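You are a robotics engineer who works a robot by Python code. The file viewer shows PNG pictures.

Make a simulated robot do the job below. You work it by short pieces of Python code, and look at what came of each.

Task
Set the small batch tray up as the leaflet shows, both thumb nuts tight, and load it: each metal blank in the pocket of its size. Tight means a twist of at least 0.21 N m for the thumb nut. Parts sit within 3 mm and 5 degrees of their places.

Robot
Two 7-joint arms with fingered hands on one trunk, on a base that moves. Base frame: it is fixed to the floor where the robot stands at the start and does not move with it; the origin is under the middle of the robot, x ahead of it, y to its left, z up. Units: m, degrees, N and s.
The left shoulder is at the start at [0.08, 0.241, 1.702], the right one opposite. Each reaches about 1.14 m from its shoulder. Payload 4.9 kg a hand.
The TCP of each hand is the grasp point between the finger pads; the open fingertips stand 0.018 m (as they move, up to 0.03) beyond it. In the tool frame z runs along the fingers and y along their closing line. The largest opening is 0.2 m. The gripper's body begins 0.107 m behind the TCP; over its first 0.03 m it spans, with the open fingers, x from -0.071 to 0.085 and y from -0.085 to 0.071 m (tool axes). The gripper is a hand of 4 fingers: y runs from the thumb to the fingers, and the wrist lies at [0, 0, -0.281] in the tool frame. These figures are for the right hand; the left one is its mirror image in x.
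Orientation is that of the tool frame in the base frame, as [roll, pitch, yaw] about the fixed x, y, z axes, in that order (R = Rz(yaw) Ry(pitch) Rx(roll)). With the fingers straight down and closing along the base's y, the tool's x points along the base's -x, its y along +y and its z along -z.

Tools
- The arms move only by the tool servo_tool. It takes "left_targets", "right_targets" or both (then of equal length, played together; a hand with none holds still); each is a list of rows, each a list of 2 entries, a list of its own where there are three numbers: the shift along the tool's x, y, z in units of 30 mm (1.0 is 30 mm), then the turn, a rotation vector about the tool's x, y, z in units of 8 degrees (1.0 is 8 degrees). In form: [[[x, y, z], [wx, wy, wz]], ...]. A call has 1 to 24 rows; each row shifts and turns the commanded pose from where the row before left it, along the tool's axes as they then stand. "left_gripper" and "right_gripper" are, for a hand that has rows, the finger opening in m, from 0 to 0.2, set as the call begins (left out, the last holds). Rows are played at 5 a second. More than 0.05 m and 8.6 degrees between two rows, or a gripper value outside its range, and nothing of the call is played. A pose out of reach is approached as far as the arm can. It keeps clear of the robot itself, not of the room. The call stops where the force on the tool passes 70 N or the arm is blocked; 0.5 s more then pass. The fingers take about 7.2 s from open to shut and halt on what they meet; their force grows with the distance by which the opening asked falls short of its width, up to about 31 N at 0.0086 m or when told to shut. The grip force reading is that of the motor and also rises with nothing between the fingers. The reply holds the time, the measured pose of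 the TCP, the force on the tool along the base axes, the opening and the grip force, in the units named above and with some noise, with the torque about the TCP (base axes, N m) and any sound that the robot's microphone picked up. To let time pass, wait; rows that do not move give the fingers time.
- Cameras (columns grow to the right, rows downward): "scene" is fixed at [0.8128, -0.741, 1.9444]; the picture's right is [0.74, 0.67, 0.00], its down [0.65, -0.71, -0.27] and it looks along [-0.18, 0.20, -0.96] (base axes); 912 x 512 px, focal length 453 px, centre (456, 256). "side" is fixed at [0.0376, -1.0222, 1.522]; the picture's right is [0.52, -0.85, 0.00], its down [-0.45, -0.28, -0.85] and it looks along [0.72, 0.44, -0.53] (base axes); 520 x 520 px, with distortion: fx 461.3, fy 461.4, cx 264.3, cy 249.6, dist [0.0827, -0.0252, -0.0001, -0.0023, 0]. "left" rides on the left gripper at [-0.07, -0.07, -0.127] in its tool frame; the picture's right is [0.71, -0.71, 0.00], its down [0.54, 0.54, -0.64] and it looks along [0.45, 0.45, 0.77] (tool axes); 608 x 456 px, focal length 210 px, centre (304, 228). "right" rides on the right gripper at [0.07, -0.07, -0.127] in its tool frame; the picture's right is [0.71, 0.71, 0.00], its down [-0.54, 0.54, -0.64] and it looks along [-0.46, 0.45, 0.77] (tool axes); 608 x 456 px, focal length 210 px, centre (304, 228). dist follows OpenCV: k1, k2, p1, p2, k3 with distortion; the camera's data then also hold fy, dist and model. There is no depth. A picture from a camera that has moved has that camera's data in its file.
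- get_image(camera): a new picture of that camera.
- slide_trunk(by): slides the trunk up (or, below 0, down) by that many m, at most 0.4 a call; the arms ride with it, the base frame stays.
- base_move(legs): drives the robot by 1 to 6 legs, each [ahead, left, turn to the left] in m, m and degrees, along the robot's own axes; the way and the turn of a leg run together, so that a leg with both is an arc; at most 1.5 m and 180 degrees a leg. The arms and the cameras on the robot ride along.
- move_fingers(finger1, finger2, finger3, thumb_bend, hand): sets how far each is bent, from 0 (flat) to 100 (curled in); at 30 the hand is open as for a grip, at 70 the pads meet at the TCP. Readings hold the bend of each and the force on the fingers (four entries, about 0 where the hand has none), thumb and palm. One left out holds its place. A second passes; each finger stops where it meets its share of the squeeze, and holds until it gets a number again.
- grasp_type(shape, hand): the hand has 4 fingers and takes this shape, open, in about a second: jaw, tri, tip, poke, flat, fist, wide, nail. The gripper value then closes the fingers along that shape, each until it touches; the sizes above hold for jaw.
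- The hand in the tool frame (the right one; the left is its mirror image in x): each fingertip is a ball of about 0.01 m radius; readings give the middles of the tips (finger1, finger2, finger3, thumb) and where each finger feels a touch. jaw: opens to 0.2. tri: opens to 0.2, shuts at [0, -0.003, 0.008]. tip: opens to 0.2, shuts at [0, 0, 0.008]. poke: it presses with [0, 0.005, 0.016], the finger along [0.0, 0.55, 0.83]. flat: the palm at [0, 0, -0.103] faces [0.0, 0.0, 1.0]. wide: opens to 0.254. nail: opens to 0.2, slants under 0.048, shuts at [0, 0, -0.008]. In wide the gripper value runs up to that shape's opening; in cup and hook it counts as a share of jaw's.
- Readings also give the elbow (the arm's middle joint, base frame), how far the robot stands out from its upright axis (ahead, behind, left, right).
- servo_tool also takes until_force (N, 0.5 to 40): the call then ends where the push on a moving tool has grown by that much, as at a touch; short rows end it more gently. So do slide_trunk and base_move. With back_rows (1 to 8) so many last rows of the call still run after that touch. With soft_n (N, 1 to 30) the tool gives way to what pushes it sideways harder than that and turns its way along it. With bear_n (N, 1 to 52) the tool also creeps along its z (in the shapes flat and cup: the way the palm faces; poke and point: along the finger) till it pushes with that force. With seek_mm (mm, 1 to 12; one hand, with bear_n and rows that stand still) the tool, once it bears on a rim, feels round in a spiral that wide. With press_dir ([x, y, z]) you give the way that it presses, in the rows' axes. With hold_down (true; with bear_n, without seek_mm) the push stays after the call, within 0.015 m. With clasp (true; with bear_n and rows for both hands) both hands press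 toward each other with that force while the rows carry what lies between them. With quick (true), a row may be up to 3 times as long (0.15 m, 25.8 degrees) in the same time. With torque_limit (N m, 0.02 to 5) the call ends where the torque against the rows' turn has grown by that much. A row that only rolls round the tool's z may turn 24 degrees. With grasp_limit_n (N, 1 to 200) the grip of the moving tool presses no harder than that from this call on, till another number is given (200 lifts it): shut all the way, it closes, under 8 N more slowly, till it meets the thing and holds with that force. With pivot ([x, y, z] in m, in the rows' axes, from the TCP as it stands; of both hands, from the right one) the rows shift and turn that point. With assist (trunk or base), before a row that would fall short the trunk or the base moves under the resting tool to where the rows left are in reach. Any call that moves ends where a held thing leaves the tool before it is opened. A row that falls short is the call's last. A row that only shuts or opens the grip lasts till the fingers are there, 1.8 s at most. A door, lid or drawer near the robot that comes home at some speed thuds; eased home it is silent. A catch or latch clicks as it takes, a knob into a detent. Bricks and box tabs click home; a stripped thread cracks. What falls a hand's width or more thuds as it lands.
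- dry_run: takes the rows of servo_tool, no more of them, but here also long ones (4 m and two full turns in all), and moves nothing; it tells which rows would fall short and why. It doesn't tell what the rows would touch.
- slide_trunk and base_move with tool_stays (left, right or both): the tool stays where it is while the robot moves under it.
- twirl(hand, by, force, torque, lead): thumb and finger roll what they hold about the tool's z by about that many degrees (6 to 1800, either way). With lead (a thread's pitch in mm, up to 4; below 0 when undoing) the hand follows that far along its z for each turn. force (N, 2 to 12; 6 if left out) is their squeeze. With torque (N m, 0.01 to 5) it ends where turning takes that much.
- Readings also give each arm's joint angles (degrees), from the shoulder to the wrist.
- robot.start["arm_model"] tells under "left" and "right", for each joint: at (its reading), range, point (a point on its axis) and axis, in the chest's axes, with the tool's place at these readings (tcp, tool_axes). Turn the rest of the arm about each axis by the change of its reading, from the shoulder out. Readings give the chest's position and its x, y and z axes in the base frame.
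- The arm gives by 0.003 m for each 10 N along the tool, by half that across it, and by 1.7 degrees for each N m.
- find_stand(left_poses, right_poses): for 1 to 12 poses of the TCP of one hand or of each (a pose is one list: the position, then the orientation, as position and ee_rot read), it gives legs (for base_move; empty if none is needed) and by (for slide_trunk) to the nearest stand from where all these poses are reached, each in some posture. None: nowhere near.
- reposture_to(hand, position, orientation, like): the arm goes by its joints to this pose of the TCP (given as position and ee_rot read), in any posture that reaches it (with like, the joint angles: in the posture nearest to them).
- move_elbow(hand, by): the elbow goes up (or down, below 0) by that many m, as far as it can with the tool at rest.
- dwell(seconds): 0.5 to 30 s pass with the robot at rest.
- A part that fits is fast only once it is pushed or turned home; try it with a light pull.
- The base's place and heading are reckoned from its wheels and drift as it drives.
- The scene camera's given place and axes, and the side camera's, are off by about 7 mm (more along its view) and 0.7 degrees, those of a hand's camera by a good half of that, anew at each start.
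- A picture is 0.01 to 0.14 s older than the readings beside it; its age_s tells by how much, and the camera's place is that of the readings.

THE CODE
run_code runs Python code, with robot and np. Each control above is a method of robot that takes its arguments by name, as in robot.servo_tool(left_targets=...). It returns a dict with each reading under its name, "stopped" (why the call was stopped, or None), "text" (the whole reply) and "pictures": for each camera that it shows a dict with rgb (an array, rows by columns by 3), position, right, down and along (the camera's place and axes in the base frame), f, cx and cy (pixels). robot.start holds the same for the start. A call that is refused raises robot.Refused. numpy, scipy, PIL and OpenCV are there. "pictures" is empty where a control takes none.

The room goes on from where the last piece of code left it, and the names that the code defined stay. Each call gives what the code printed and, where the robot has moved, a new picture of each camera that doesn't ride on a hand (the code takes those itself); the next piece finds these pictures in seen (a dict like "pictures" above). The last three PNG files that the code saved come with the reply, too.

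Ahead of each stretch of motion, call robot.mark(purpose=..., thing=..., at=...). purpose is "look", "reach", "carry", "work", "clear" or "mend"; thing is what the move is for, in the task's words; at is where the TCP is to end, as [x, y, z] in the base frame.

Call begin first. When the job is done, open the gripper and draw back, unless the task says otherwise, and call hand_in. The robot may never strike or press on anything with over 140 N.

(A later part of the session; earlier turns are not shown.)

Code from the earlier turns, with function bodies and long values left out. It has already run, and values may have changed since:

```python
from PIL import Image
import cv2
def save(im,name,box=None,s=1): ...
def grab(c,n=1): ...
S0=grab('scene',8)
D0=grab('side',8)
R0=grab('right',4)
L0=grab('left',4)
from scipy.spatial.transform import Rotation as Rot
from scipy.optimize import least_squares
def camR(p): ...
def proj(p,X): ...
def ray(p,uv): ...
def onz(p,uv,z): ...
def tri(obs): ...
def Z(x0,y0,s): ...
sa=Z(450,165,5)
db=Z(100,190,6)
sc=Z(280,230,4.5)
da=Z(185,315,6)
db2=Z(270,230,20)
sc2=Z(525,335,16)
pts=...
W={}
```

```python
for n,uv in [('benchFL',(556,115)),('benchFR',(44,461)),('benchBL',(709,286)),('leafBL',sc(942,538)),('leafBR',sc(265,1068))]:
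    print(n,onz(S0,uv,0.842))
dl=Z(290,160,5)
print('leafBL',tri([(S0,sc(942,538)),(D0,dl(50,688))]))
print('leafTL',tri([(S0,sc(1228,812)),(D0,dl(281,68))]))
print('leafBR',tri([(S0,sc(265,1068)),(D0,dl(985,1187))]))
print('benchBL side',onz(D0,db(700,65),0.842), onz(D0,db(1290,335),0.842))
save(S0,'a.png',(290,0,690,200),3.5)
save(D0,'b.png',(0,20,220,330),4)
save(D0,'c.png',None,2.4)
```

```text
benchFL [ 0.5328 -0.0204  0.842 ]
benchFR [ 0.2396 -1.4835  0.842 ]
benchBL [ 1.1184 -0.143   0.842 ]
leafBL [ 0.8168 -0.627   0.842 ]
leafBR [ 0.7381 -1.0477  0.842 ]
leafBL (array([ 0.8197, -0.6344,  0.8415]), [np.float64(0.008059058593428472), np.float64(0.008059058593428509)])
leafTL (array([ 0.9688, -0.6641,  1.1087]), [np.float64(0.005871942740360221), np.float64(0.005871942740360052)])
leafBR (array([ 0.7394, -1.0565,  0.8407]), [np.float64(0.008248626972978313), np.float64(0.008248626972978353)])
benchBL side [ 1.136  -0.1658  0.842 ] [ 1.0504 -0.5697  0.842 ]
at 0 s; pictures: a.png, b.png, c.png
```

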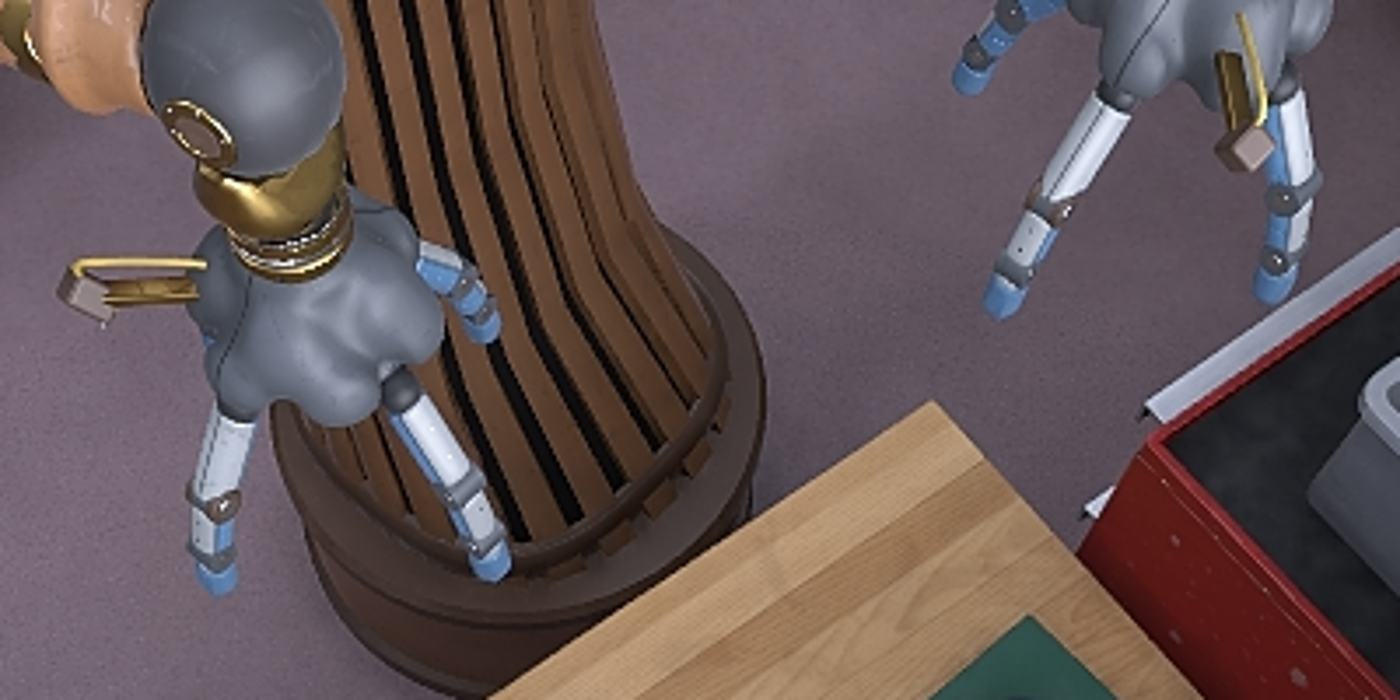

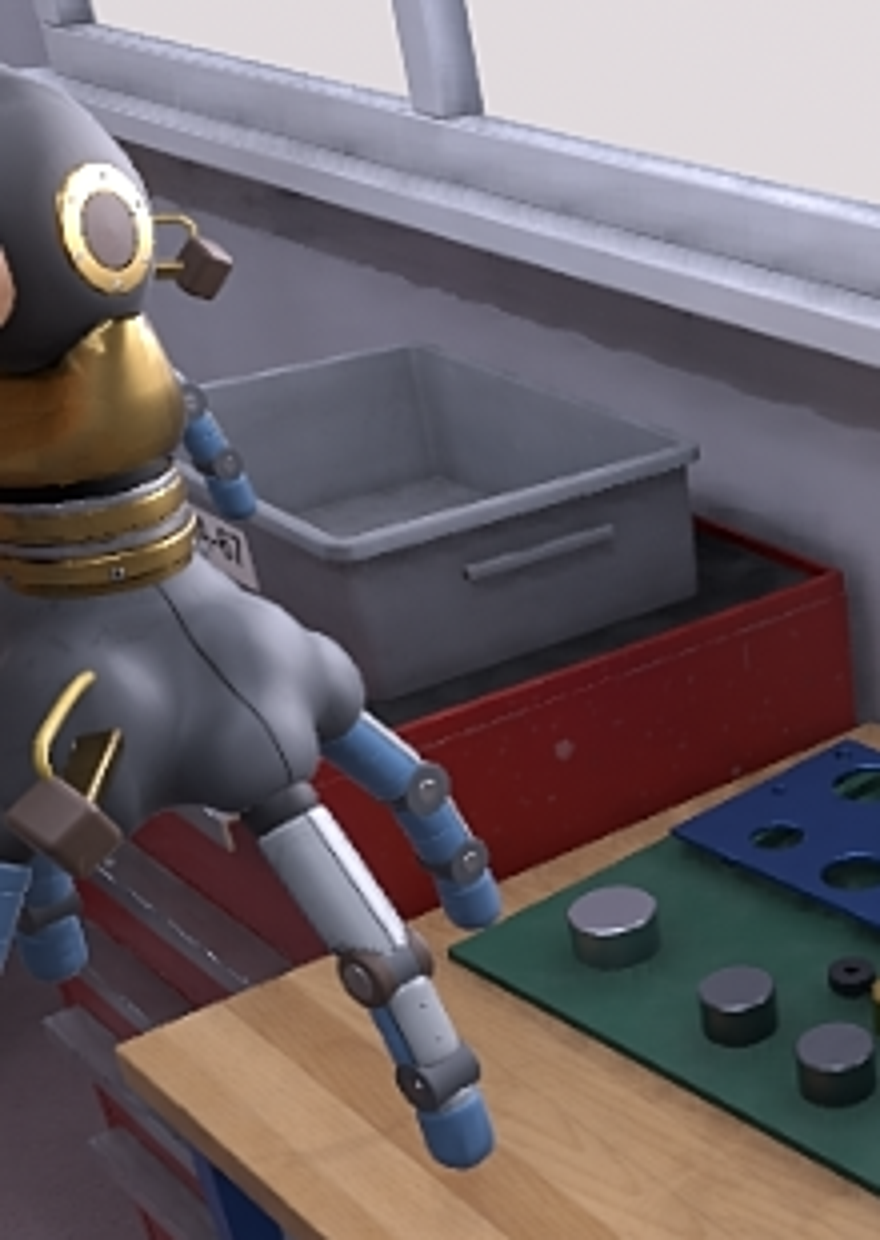

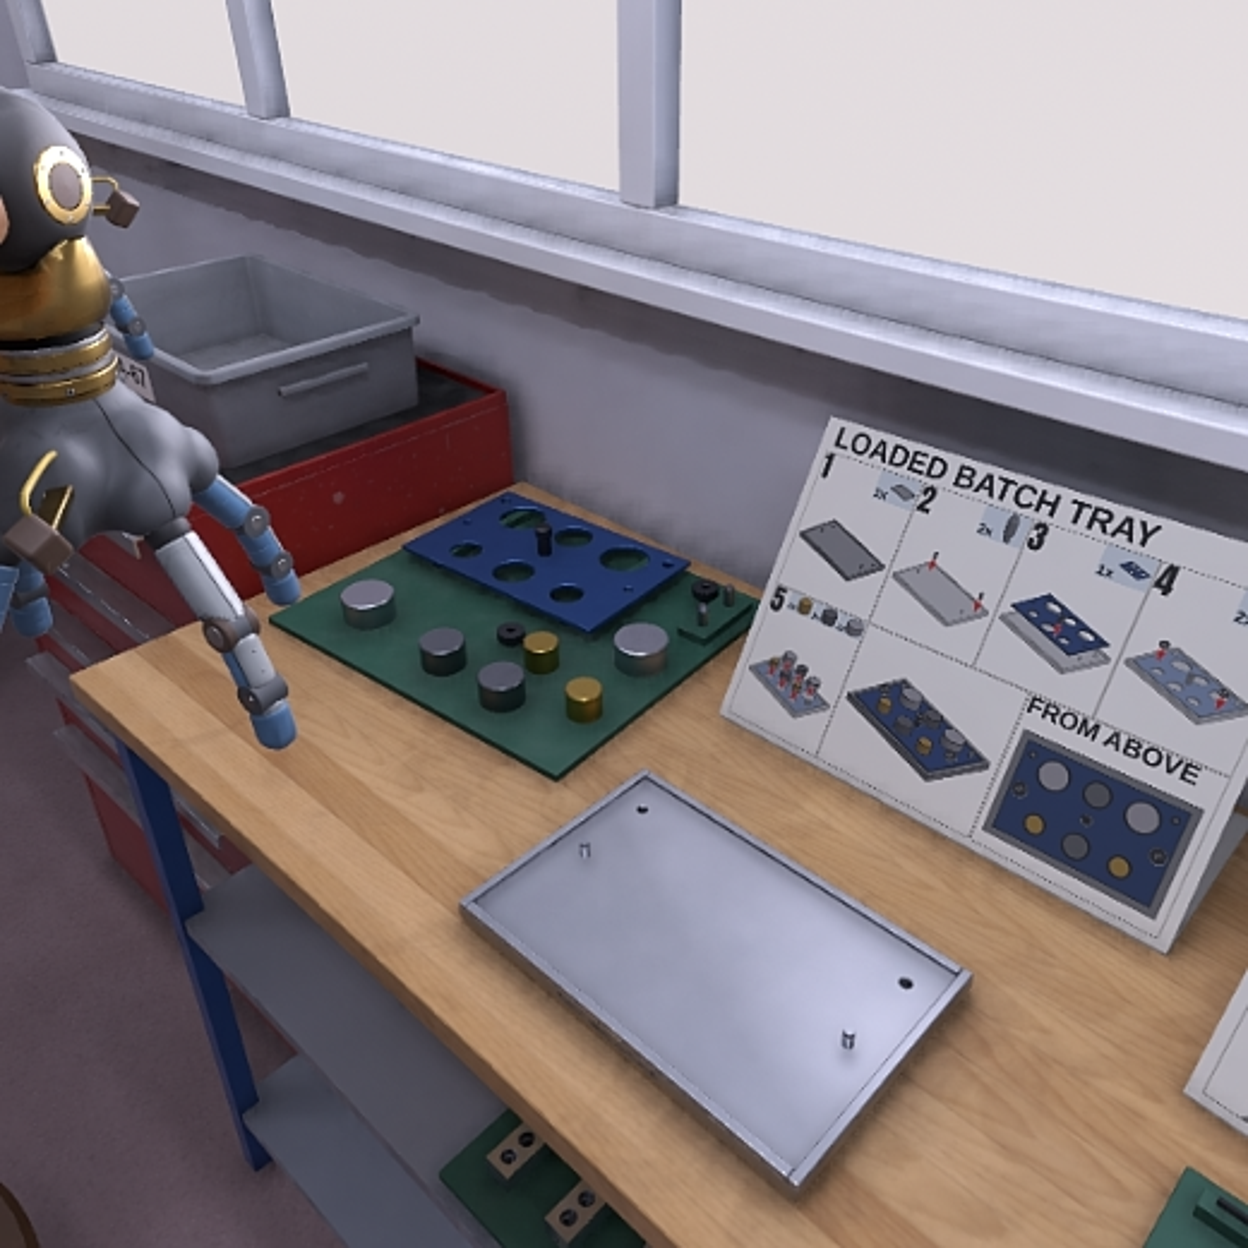

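```python
from PIL import ImageDraw
def Rof(e): return Rot.from_euler('xyz',e,degrees=True).as_matrix()
def tipsW(r,h): return np.array(r[h+'_position'])+np.array(r[h+'_fingertips'])@Rof(r[h+'_ee_rot']).T
def show(p,name,box=None,s=1,pts=None,circ=None,px=None,grid=0):
    I=Image.fromarray(p['rgb'])
    if box is None: box=(0,0,I.width,I.height)
    box=tuple(int(b) for b in box)
    I=I.crop(box); I=I.resize((int(I.width*s),int(I.height*s)),Image.BICUBIC)
    d=ImageDraw.Draw(I); o=np.array(box[:2])
    if pts is not None:
        for X in pts:
            u=(proj(p,X)-o)*s; d.line([u[0]-5,u[1],u[0]+5,u[1]],fill='red'); d.line([u[0],u[1]-5,u[0],u[1]+5],fill='red')
    if px is not None:
        for u in px:
            u=(np.array(u)-o)*s; d.ellipse([u[0]-1,u[1]-1,u[0]+1,u[1]+1],fill='yellow')
    if circ is not None:
        for C in circ:
            U=(proj(p,C)-o)*s
            for u in U: d.ellipse([u[0]-.7,u[1]-.7,u[0]+.7,u[1]+.7],fill='red')
    if name: I.save(name)
    return I
def sph(p,X,r,n=40):
    v=X-p['position'];D=np.linalg.norm(v);v=v/D;a=np.cross(v,[0.3,0.1,1]);a/=np.linalg.norm(a);b=np.cross(v,a)
    t=np.linspace(0,2*np.pi,n,endpoint=False)[:,None]; return X+r/np.sqrt(1-(r/D)**2)*(np.cos(t)*a+np.sin(t)*b)
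def hc(X,r,n=40):
    t=np.linspace(0,2*np.pi,n,endpoint=False); return np.array(X)+r*np.c_[np.cos(t),np.sin(t),0*t]
rs=[robot.get_image(camera='left') for i in range(6)]
print(rs[0].keys())
TR=tipsW(robot.start,'right');TL=tipsW(robot.start,'left')
T=np.r_[TR,TL]
show(S0,'a.png',(330,70,450,180),9,circ=[sph(S0,t,.01) for t in T])
show(S0,'b.png',(550,0,680,100),9,circ=[sph(S0,t,.01) for t in T])
show(D0,'c.png',(0,120,140,320),6,circ=[sph(D0,t,.01) for t in T])
for t in T: print(t,proj(S0,t),proj(D0,t))
```

```text
dict_keys(['stopped', 'text', 'taken', 'pictures'])
[ 0.2499 -0.4657  1.1141] [346.7467  98.83  ] [-16.8766 322.1566]
[ 0.36   -0.3569  1.1142] [419.9123  96.1892] [ 10.1365 258.3337]
[ 0.4694 -0.4661  1.1138] [421.9392 162.198 ] [114.268  246.4076]
[ 0.3597 -0.5761  1.1133] [345.1829 165.6919] [110.8785 304.0428]
[ 0.6963 -0.0402  1.1354] [641.362   86.5995] [ 55.2321 146.0801]
[0.5862 0.0698 1.1361] [630.0334  24.8996] [-19.7017 150.247 ]
[ 0.4767 -0.0397  1.1356] [558.9664  27.8514] [-39.9551 177.0182]
[ 0.5861 -0.1504  1.1357] [566.7574  89.5615] [ 45.5228 171.0215]
at 0 s; pictures: a.png, b.png, c.png
```

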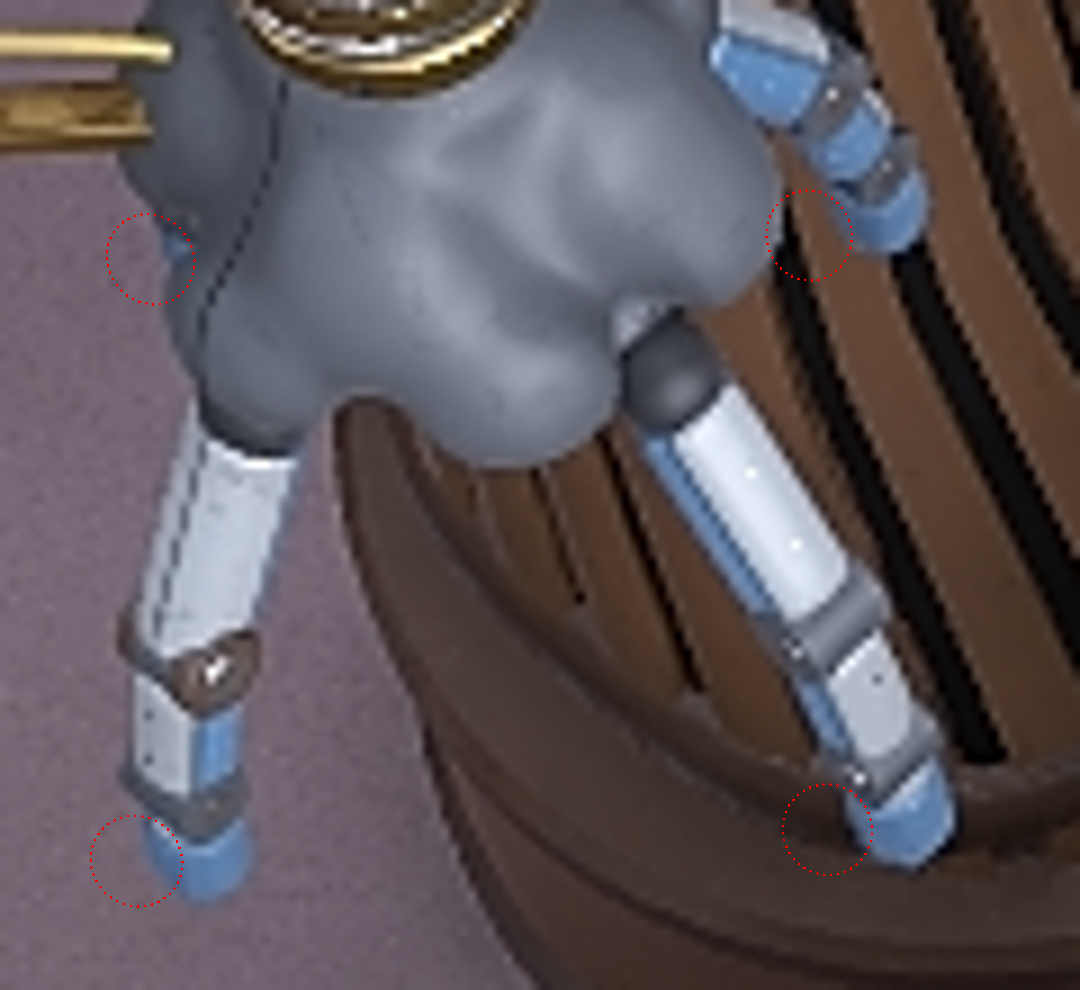

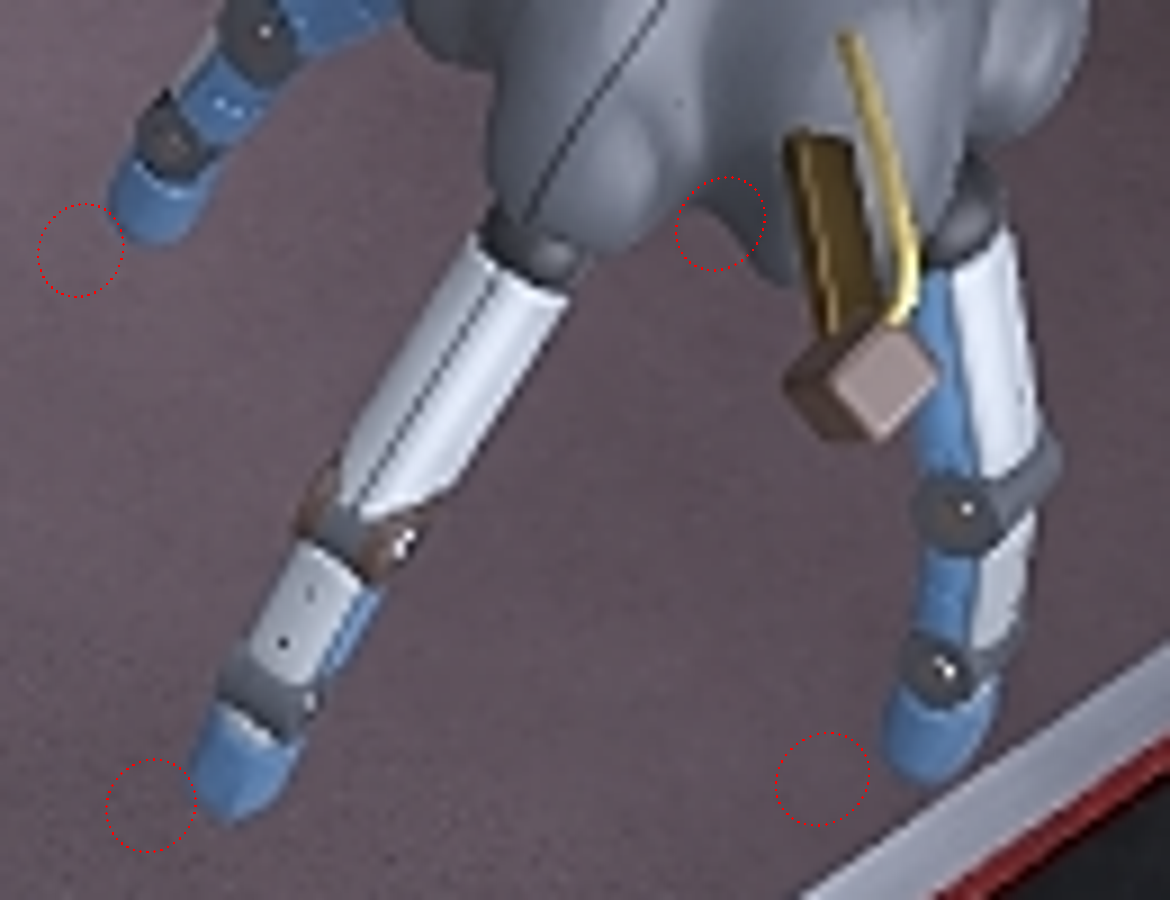

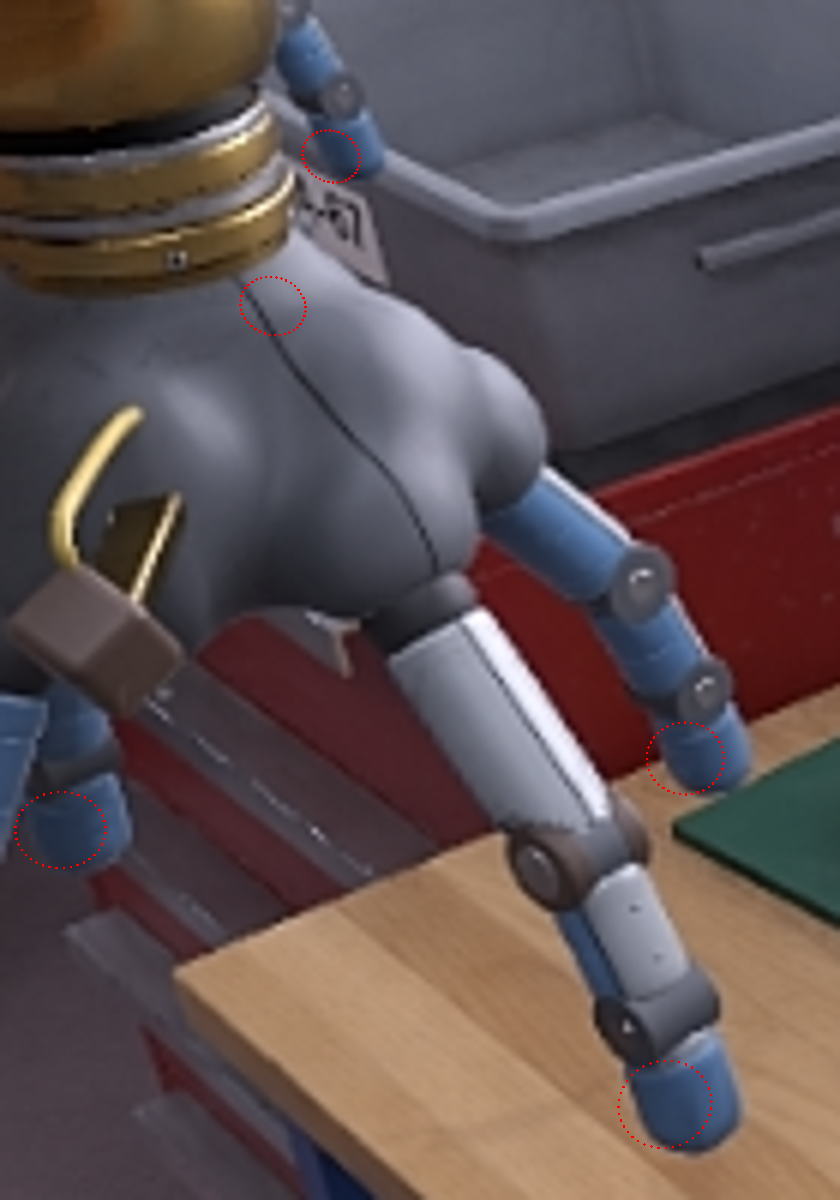

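```python
def adj(p,d):
    q=dict(p);R=Rot.from_rotvec(d[3:6]).as_matrix()@camR(p)
    q['position']=p['position']+d[:3];q['right'],q['down'],q['along']=R.T;return q
za=Z(330,70,9);zb=Z(550,0,9);zc=Z(0,120,6)
known=[('s',TR[1],za(880,205)),('s',TR[2],za(903,820)),('s',TR[3],za(201,855)),('s',TL[0],zb(935,738)),('s',TL[2],zb(157,200)),('s',TL[3],zb(238,776)),
('d',TR[1],zc(82,828)),('d',TR[2],zc(710,757)),('d',TR[3],zc(692,1107)),('d',TL[0],zc(355,153))]
keys=[k for k in pts if k not in('pc3',)]
groups=[['L1','M1','M2','S1','S2','L2'],['n1','n2'],['d1','d2'],['pS1','pM1','pS2','pL1','pM2','pL2','ps1','ps2','pd1','pd2'],['mat1','mat2'],['tc1','tc2','tc3','tc4'],['h1','h2'],['st1','st2']]
def res(x):
    s=adj(S0,x[:6]);d=adj(D0,x[6:12]);X=x[12:].reshape(-1,3);r=[]
    r+=list(x[[0,1,2,6,7,8]]/0.006)+list(x[[3,4,5,9,10,11]]/np.radians(.6))
    r+=list(((proj(s,X)-np.array([pts[k][0] for k in keys]))/.35).ravel())
    r+=list(((proj(d,X)-np.array([pts[k][1] for k in keys]))/.35).ravel())
    for c,Xk,uv in known: r+=list((proj(s if c=='s' else d,Xk)-uv)/.6)
    for g in groups:
        z=np.array([X[keys.index(k),2] for k in g]);r+=list((z-z.mean())/.0003)
    return np.array(r)
x0=np.r_[np.zeros(12),np.concatenate([W[k] for k in keys])]
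o=least_squares(res,x0,loss='soft_l1',x_scale=.01)
dS,dD=o.x[:6],o.x[6:12];print(dS[:3],np.degrees(dS[3:]),dD[:3],np.degrees(dD[3:]),o.cost)
S=adj(S0,dS);D=adj(D0,dD)
W={k:v for k,v in zip(keys,o.x[12:].reshape(-1,3))}
for k in keys: print(k,W[k],proj(S,W[k])-pts[k][0],proj(D,W[k])-pts[k][1])
for c,Xk,uv in known: print(proj(S if c=='s' else D,Xk)-uv)
a=onz(S,(556,115),.84);b=onz(S,(44,461),.84);print(a,b,np.degrees(np.arctan2(*(a-b)[:2])))
save(S0,'a.png',(500,200,912,512),3)
```

```text
[-0.0153  0.0022 -0.0091] [-0.81    0.0269 -0.1095] [0.0017 0.0014 0.0003] [0.2352 0.3751 0.2757] 16.743230324844014
L1 [ 0.7494 -0.2393  0.8871] [0.0007 0.1332] [-0.1269 -0.0036]
M1 [ 0.7219 -0.3655  0.887 ] [-0.0954  0.0086] [-0.0214 -0.1864]
M2 [ 0.7052 -0.4529  0.8871] [0.0052 0.0979] [-0.0886  0.0202]
S1 [ 0.7719 -0.4521  0.8871] [0.0145 0.1343] [-0.1292  0.051 ]
S2 [ 0.7291 -0.5331  0.8871] [0.06   0.0683] [-0.054   0.1154]
L2 [ 0.8287 -0.5362  0.887 ] [-0.0675 -0.0261] [ 0.0166 -0.142 ]
n1 [ 0.7877 -0.4012  0.8743] [-0.0362  0.0095] [-0.0146 -0.0676]
n2 [ 0.9695 -0.5342  0.8743] [ 0.0684 -0.1132] [0.1488 0.0938]
d1 [ 0.9085 -0.563   0.8924] [ 0.1116 -0.0566] [0.0816 0.2273]
d2 [ 0.9582 -0.5691  0.8923] [-0.0581 -0.0815] [ 0.0874 -0.1966]
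knob [ 0.935  -0.3396  0.9084] [-0.0142  0.0628] [-0.0749 -0.0189]
pc1 [ 0.8292 -0.473   0.8764] [ 0.0591 -0.2734] [0.3104 0.0519]
pc2 [ 0.8643 -0.1838  0.8732] [-0.015   0.0993] [-0.1077 -0.0343]
pc4 [ 1.0077 -0.4932  0.8736] [-0.0405  0.1333] [-0.1767 -0.0277]
pS1 [ 0.8759 -0.4114  0.8767] [0.0301 0.0216] [-0.0193  0.0707]
pM1 [ 0.8835 -0.3332  0.8767] [ 0.0474 -0.0604] [0.0722 0.0974]
pS2 [ 0.8944 -0.2559  0.8767] [-0.0236 -0.0945] [ 0.1016 -0.0683]
pL1 [ 0.9733 -0.4255  0.8766] [-0.0947 -0.0094] [-0.0006 -0.2877]
pM2 [ 0.9848 -0.3455  0.8767] [ 0.0184 -0.0112] [0.0155 0.0433]
pL2 [ 0.9925 -0.2657  0.8766] [-0.0401 -0.2496] [ 0.329  -0.1763]
ps1 [ 0.9178 -0.4648  0.8767] [0.0219 0.0784] [-0.0857  0.0785]
ps2 [ 0.9485 -0.2137  0.8767] [ 0.0255 -0.1504] [0.1816 0.0479]
pd1 [ 0.9872 -0.475   0.8767] [0.0544 0.065 ] [-0.071   0.1779]
pd2 [ 1.018  -0.22    0.8767] [ 0.0237 -0.0081] [0.0119 0.066 ]
mat1 [ 0.6434 -0.5606  0.8566] [-0.011  -0.0079] [ 0.0049 -0.0156]
mat2 [ 0.6926 -0.1455  0.8566] [-0.0143  0.3579] [-0.2956 -0.0683]
tc1 [ 0.476  -0.588   0.8671] [-0.1139 -0.1445] [ 0.0768 -0.1163]
tc2 [ 0.6815 -0.6305  0.8671] [-0.0523  0.1904] [-0.1747 -0.0262]
tc3 [ 0.6165 -0.9428  0.8672] [-0.0538  0.1872] [-0.1484  0.0258]
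tc4 [ 0.4115 -0.8994  0.8672] [ 0.3302 -0.4473] [0.2487 0.0848]
h1 [ 0.6384 -0.6534  0.8647] [0.0929 0.0373] [-0.0156  0.1235]
h2 [ 0.5858 -0.9044  0.8647] [-0.1423  0.0385] [-0.0525 -0.0966]
st1 [ 0.5701 -0.6404  0.8767] [-0.0991 -0.0377] [ 0.0127 -0.1167]
st2 [ 0.5189 -0.8881  0.8767] [0.125  0.0024] [0.0187 0.0893]
[-0.3964  0.7249]
[-0.3496 -0.2956]
[-0.0481 -0.1351]
[-0.5749 -0.0212]
[1.2012 0.1919]
[ 0.561  -0.6038]
[1.0674 0.4258]
[-0.1407 -0.0072]
[-0.2776 -0.5739]
[-0.1253  0.4215]
[ 0.5227 -0.0441  0.84  ] [ 0.2204 -1.4984  0.84  ] 11.739805237144441
at 0 s; pictures: a.png
```

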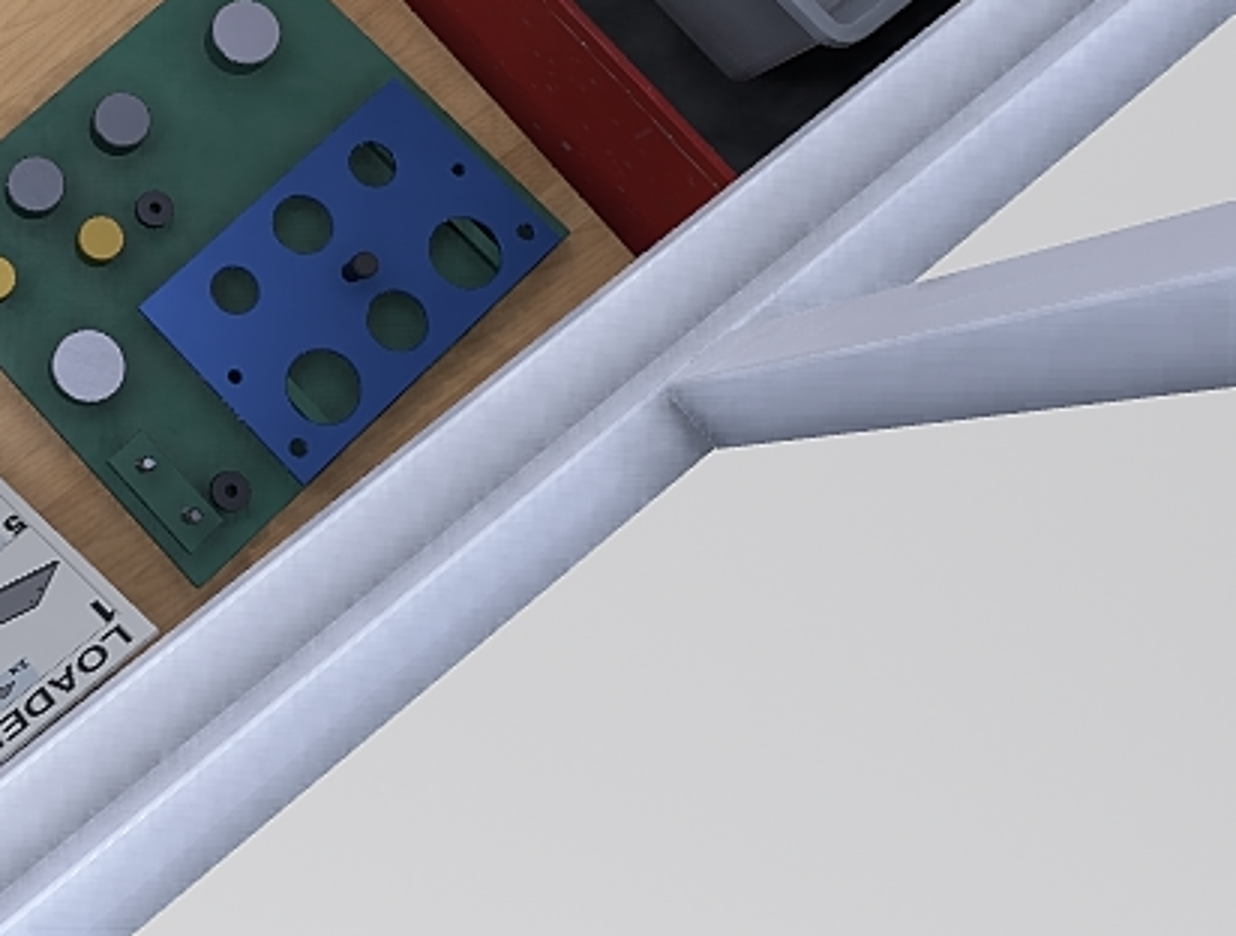

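```python
AB=-11.74
RB=Rot.from_euler('z',AB,degrees=True).as_matrix()
toB=lambda X:np.array(X)@RB
frB=lambda X:np.array(X)@RB.T
def edge2(uvs,uvd):
    ps,ds=toB(S['position'])[[0,2]],toB(ray(S,uvs))[[0,2]];pd,dd=toB(D['position'])[[0,2]],toB(ray(D,uvd))[[0,2]]
    t=np.linalg.solve(np.c_[ds,-dd],pd-ps);return ps+t[0]*ds
zs=Z(500,200,3);zd=Z(0,0,2.4)
print('sill lower front',edge2(zs(640,254),zd(1248,470)),edge2(zs(160,635),zd(620,291)))
print('sill upper front',edge2(zs(645,257),zd(1248,440)))
print('mullion foot',toB(tri([(S,zs(668,388)),(D,zd(655,208))])[0]),tri([(S,zs(668,388)),(D,zd(655,208))])[1])
print('mullion foot back',toB(tri([(S,zs(717,447)),(D,zd(679,203))])[0]))
print('leafBL',toB(tri([(S,sc(942,538)),(D,dl(50,688))])[0]))
print('leafTL',toB(tri([(S,sc(1228,812)),(D,dl(281,68))])[0]))
print('leafBR',toB(tri([(S,sc(265,1068)),(D,dl(985,1187))])[0]))
print('bench',toB(onz(S,(556,115),.852)),toB(onz(S,(44,461),.852)),toB(onz(D,db(700,65),0.852)), toB(onz(D,db(1290,335),0.852)))
print('cart corner',toB(tri([(S,(619,125)),(L0,(499/2,163/2))])[0]))
print('bin corner',toB(tri([(S,(679,113)),(D,zd(200,375))])[0]),toB(tri([(S,(779,214)),(D,zd(418,317))])[0]))
for k in W: print(k,toB(W[k]))
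print(toB(S['position']),toB(D['position']))
```

```text
sill lower front [1.0584 1.1728] [1.0563 1.1779]
sill upper front [1.0577 1.194 ]
mullion foot [ 1.1032 -0.2039  1.2516] [np.float64(0.001736007617021335), np.float64(0.0017360076170215475)]
mullion foot back [ 1.1384 -0.2047  1.2506]
leafBL [ 0.915  -0.4658  0.8524]
leafTL [ 1.065  -0.4626  1.113 ]
leafBR [ 0.9226 -0.8869  0.8536]
bench [0.5252 0.0563 0.852 ] [ 0.5252 -1.4127  0.852 ] [1.12   0.0559 0.852 ] [ 1.1189 -0.35    0.852 ]
cart corner [0.6781 0.0959 0.9649]
bin corner [0.7609 0.1423 1.0791] [1.0483 0.1439 1.0758]
L1 [ 0.7824 -0.0818  0.8871]
M1 [ 0.7812 -0.211   0.887 ]
M2 [ 0.7826 -0.3     0.8871]
S1 [ 0.8477 -0.2856  0.8871]
S2 [ 0.8223 -0.3736  0.8871]
L2 [ 0.9204 -0.3564  0.887 ]
n1 [ 0.8528 -0.2326  0.8743]
n2 [ 1.0579 -0.3257  0.8743]
d1 [ 1.0041 -0.3664  0.8924]
d2 [ 1.0539 -0.3622  0.8923]
knob [ 0.9845 -0.1422  0.9084]
pc1 [ 0.9081 -0.2944  0.8764]
pc2 [ 0.8837 -0.0041  0.8732]
pc4 [ 1.087  -0.2779  0.8736]
pS1 [ 0.9413 -0.2245  0.8767]
pM1 [ 0.9329 -0.1465  0.8767]
pS2 [ 0.9278 -0.0685  0.8767]
pL1 [ 1.0395 -0.2186  0.8766]
pM2 [ 1.0345 -0.1379  0.8767]
pL2 [ 1.0258 -0.0582  0.8766]
ps1 [ 0.9932 -0.2683  0.8767]
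ps2 [ 0.9721 -0.0163  0.8767]
pd1 [ 1.0632 -0.2642  0.8767]
pd2 [ 1.0414 -0.0083  0.8767]
mat1 [ 0.744  -0.4179  0.8566]
mat2 [ 0.7077 -0.0015  0.8566]
tc1 [ 0.5857 -0.4788  0.8671]
tc2 [ 0.7955 -0.4787  0.8671]
tc3 [ 0.7955 -0.7977  0.8672]
tc4 [ 0.5859 -0.7968  0.8672]
h1 [ 0.758  -0.5098  0.8647]
h2 [ 0.7576 -0.7663  0.8647]
st1 [ 0.6885 -0.511   0.8767]
st2 [ 0.6888 -0.764   0.8767]
[ 0.9312 -0.5611  1.9353] [ 0.2461 -0.9914  1.5223]
at 0 s; pictures: none, as the robot has not moved
```

```python
AM=robot.start['arm_model']
def fk(h,q,cp,cR):
    m=AM[h];R=np.eye(3);t=np.zeros(3);Pj=[]
    for i in range(7):
        p=np.array(m['point'][i]);a=np.array(m['axis'][i]);a=a/np.linalg.norm(a)
        Pj.append(R@p+t)
        Ri=Rot.from_rotvec(a*np.radians(q[i]-m['at'][i])).as_matrix()
        t=t+R@(p-Ri@p);R=R@Ri
    T=np.array(m['tool_axes']).T
    return cp+cR@(R@np.array(m['tcp'])+t),cR@R@T,cp+np.array(Pj)@cR.T
RD=np.diag([-1.,1,-1])
def Rz(a): return Rot.from_euler('z',a,degrees=True).as_matrix()
def ori(yaw=0,tilt=0):
    # bench yaw; tilt>0 leans the wrist toward the robot (-u)
    return RB@Rot.from_euler('y',-tilt,degrees=True).as_matrix()@Rz(yaw)@RD
def ik(h,X,R,q0,cp,cR):
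    rg=np.array(AM[h]['range'])
    def f(q):
        x,r,_=fk(h,q,cp,cR);return np.r_[(x-X)*1000,Rot.from_matrix(r@R.T).as_rotvec()*300,(q-q0)*.01]
    o=least_squares(f,np.clip(q0,rg[:,0]+3.1,rg[:,1]-3.1),bounds=(rg[:,0]+3,rg[:,1]-3));return o.x,np.linalg.norm(o.fun[:6])
print(toB(ori(0,12)@[0,0,-.281]))
cp=frB([0.17,-0.08,1.7025-0.16]);cR=np.eye(3);print(cp)
q=np.array(robot.start['right_joint angles'])
for n,X,yaw,t in [('d1',[1.004,-.366,.89],-45,3),('h2',[.758,-.766,.89],-45,3),('d2',[1.054,-.362,.89],-45,12),('h1',[.758,-.51,.89],-45,12),('knob',[.9845,-.142,.9],-45,0),('mid',[.69,-.638,.9],-45,0),('midhi',[.69,-.638,1.0],-45,0),('n2',[1.058,-.326,.878],-45,13),('st2',[.689,-.764,.89],0,0),('st1',[.689,-.511,.89],0,0),('L1',[.782,-.082,.885],0,0),('pS',[.64,-.56,.95],0,0)]:
    q,e=ik('right',frB(X),ori(yaw,t),q,cp,cR);print(n,q.round(0),round(e,2),toB(fk('right',q,cp,cR)[2][3]))
wr=np.array(robot.start['right_position'])+[0,0,.281]
show(S,'a.png',(290,0,450,180),6,circ=[sph(S,wr,.045,80)]+[hc(wr-[0,0,z],.04,80) for z in(.07,)])
show(D,'b.png',(0,20,140,320),4,circ=[sph(D,wr,.045,80)]+[hc(wr-[0,0,z],.04,80) for z in(.07,)])
```

```text
[-0.0584  0.      0.2749]
[ 0.1502 -0.1129  1.5425]
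d1 [-104.  -43.   90.   87.   41.  -71.  -21.] 108.31 [ 0.4627 -0.5529  1.2161]
h2 [-82. -53.  91.  71.  55. -76. -57.] 0.0 [ 0.3588 -0.6491  1.273 ]
d2 [-104.  -42.   90.   85.   36.  -62.  -21.] 117.17 [ 0.4599 -0.547   1.2102]
h1 [-75. -50.  68. 104.  41. -72. -22.] 0.0 [ 0.3113 -0.6319  1.2451]
knob [-104.  -23.   90.   99.   22.  -76.  -16.] 173.04 [ 0.4066 -0.4362  1.132 ]
mid [-67. -42.  84.  96.  42. -91. -47.] 0.0 [ 0.2783 -0.5947  1.2077]
midhi [ -68.  -46.   89.  106.   47. -100.  -43.] 0.0 [ 0.2782 -0.6216  1.2337]
n2 [-104.  -38.   90.   86.   32.  -61.  -20.] 127.68 [ 0.4503 -0.527   1.1916]
st2 [-74. -58.  78.  79.  60. -74. -98.] 0.0 [ 0.3055 -0.6746  1.3011]
st1 [-72. -49.  68. 106.  45. -85. -70.] 0.0 [ 0.2964 -0.6266  1.2387]
L1 [ -52.   15.   49.   93.  -11. -102.  -77.] 0.0 [ 0.3833 -0.1858  1.1178]
pS [ -47.  -16.   84.  114.   17. -112. -109.] 0.0 [ 0.2672 -0.4214  1.1127]
at 0 s; pictures: a.png, b.png
```

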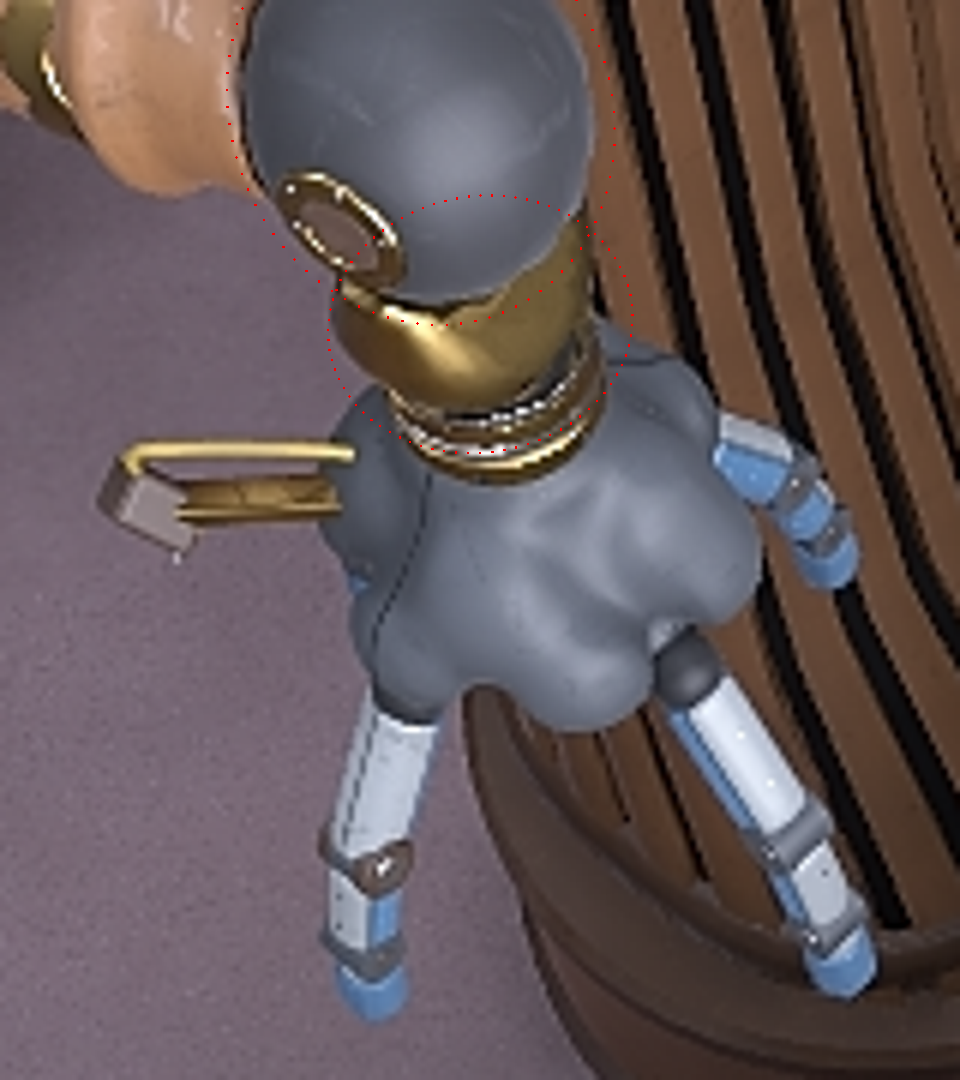

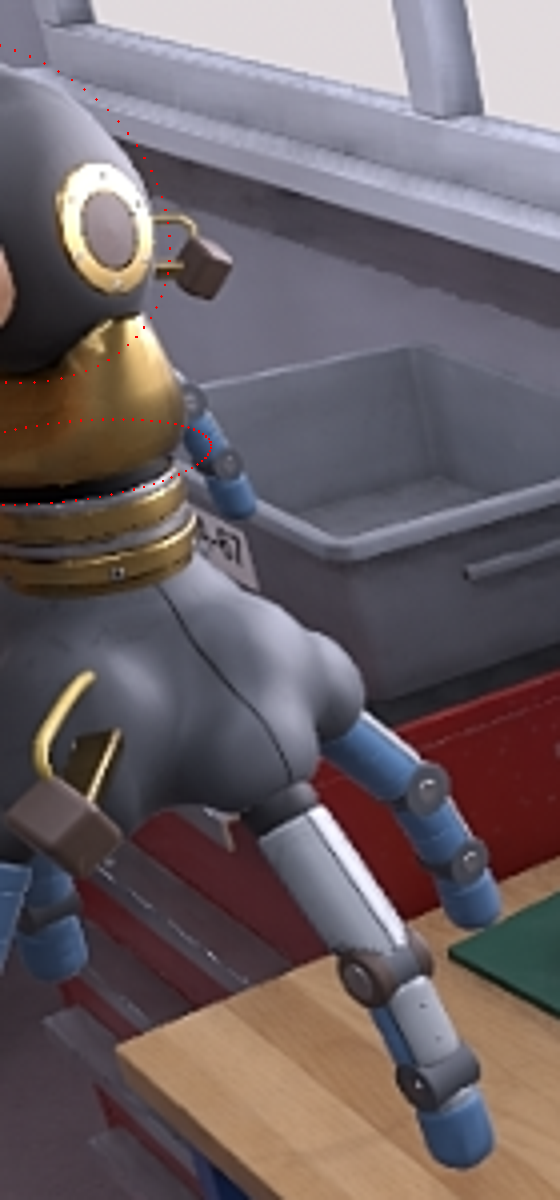

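```python
def ik(h,X,R,q0,cp,cR,it=150):
    rg=np.array(AM[h]['range']);q=np.array(q0,float);mid=rg.mean(1);hw=(rg[:,1]-rg[:,0])/2
    def f(q):
        x,r,_=fk(h,q,cp,cR);return np.r_[(x-X)*1000,Rot.from_matrix(r@R.T).as_rotvec()*300]
    for i in range(it):
        e=f(q);J=np.array([(f(q+.01*np.eye(7)[j])-e)/.01 for j in range(7)]).T
        Ji=J.T@np.linalg.inv(J@J.T+.05*np.eye(6));dq=-Ji@e
        if i<it-15: dq+=(np.eye(7)-Ji@J)@(-8*((q-mid)/hw)**5)
        dq*=min(1,5/np.abs(dq).max());q=np.clip(q+dq,rg[:,0],rg[:,1])
    return q,np.linalg.norm(f(q))
L=[('d1',[1.004,-.366,.89],-45,3),('h2',[.758,-.766,.89],-45,3),('d2',[1.054,-.362,.89],-45,12),('h1',[.758,-.51,.89],-45,12),('knob',[.9845,-.142,.9],-45,0),('mid',[.69,-.638,.9],-45,0),('midhi',[.69,-.638,1.0],-45,0),('n2',[1.058,-.326,.878],-45,13),('st2',[.689,-.764,.89],0,0),('st1',[.689,-.511,.89],0,0),('L1',[.782,-.082,.885],0,0),('pS',[.64,-.56,.95],0,0)]
cp=frB([0.18,-0.10,1.7025-0.18]);print(cp)
q=np.array(robot.start['right_joint angles'])
for n,X,yaw,t in L:
    q,e=ik('right',frB(X),ori(yaw,t),q,cp,cR,70);print(n,q.round(0),round(e,2),toB(fk('right',q,cp,cR)[2][3]))
eul=lambda R:Rot.from_matrix(R).as_euler('xyz',degrees=True)
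print(robot.find_stand(right_poses=[[*map(float,frB(X)),*map(float,eul(ori(y,t)))] for n,X,y,t in L])['text'])
show(R0,'a.png',None,2,circ=[hc([0,0,0.02],.3,100),hc([0,0,0.25],.3,100),np.array([frB([.525,v,.852]) for v in np.linspace(-.8,.056,60)]),np.array([frB([.525,v,0]) for v in np.linspace(-.8,.056,60)])],pts=[W[k] for k in ['L1','M1','M2','S1','n1','tc1','mat1','mat2']])
```

```text
[ 0.1559 -0.1345  1.5225]
d1 [-107.  -53.   93.   72.   52.  -79.  -14.] 228.68 [ 0.5116 -0.6109  1.2561]
h2 [-79. -48.  95.  78.  49. -83. -57.] 0.0 [ 0.3487 -0.652   1.2282]
d2 [-107.  -53.   93.   71.   48.  -70.  -13.] 252.54 [ 0.5115 -0.6106  1.2557]
h1 [-65. -34.  74. 109.  31. -85. -35.] 0.0 [ 0.2885 -0.5632  1.1482]
knob [-107.  -49.   92.   82.   49.  -86.    8.] 381.84 [ 0.5027 -0.5945  1.2328]
mid [-66. -44.  80. 101.  43. -92. -43.] 0.0 [ 0.2757 -0.6248  1.1978]
midhi [-67. -51.  85. 111.  52. -99. -37.] 0.0 [ 0.2779 -0.6654  1.2415]
n2 [-107.  -51.   92.   72.   45.  -70.   -9.] 280.0 [ 0.5078 -0.6039  1.2457]
st2 [ -69.  -48.   89.   85.   48.  -86. -101.] 0.0 [ 0.2932 -0.6524  1.2253]
st1 [-67. -41.  70. 111.  38. -94. -74.] 0.0 [ 0.2844 -0.6024  1.1773]
L1 [-107.  -30.   89.  101.   30.  -99.  -33.] 224.74 [ 0.4466 -0.4919  1.1358]
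pS [-58. -47.  71. 119.  45. -97. -76.] 0.0 [ 0.2319 -0.6319  1.2114]
legs: [[0.15, -0.15, 0.0], [0.0, 0.0, 15.0]]
by: -0.3
at 0 s; pictures: scene, side, a.png
```

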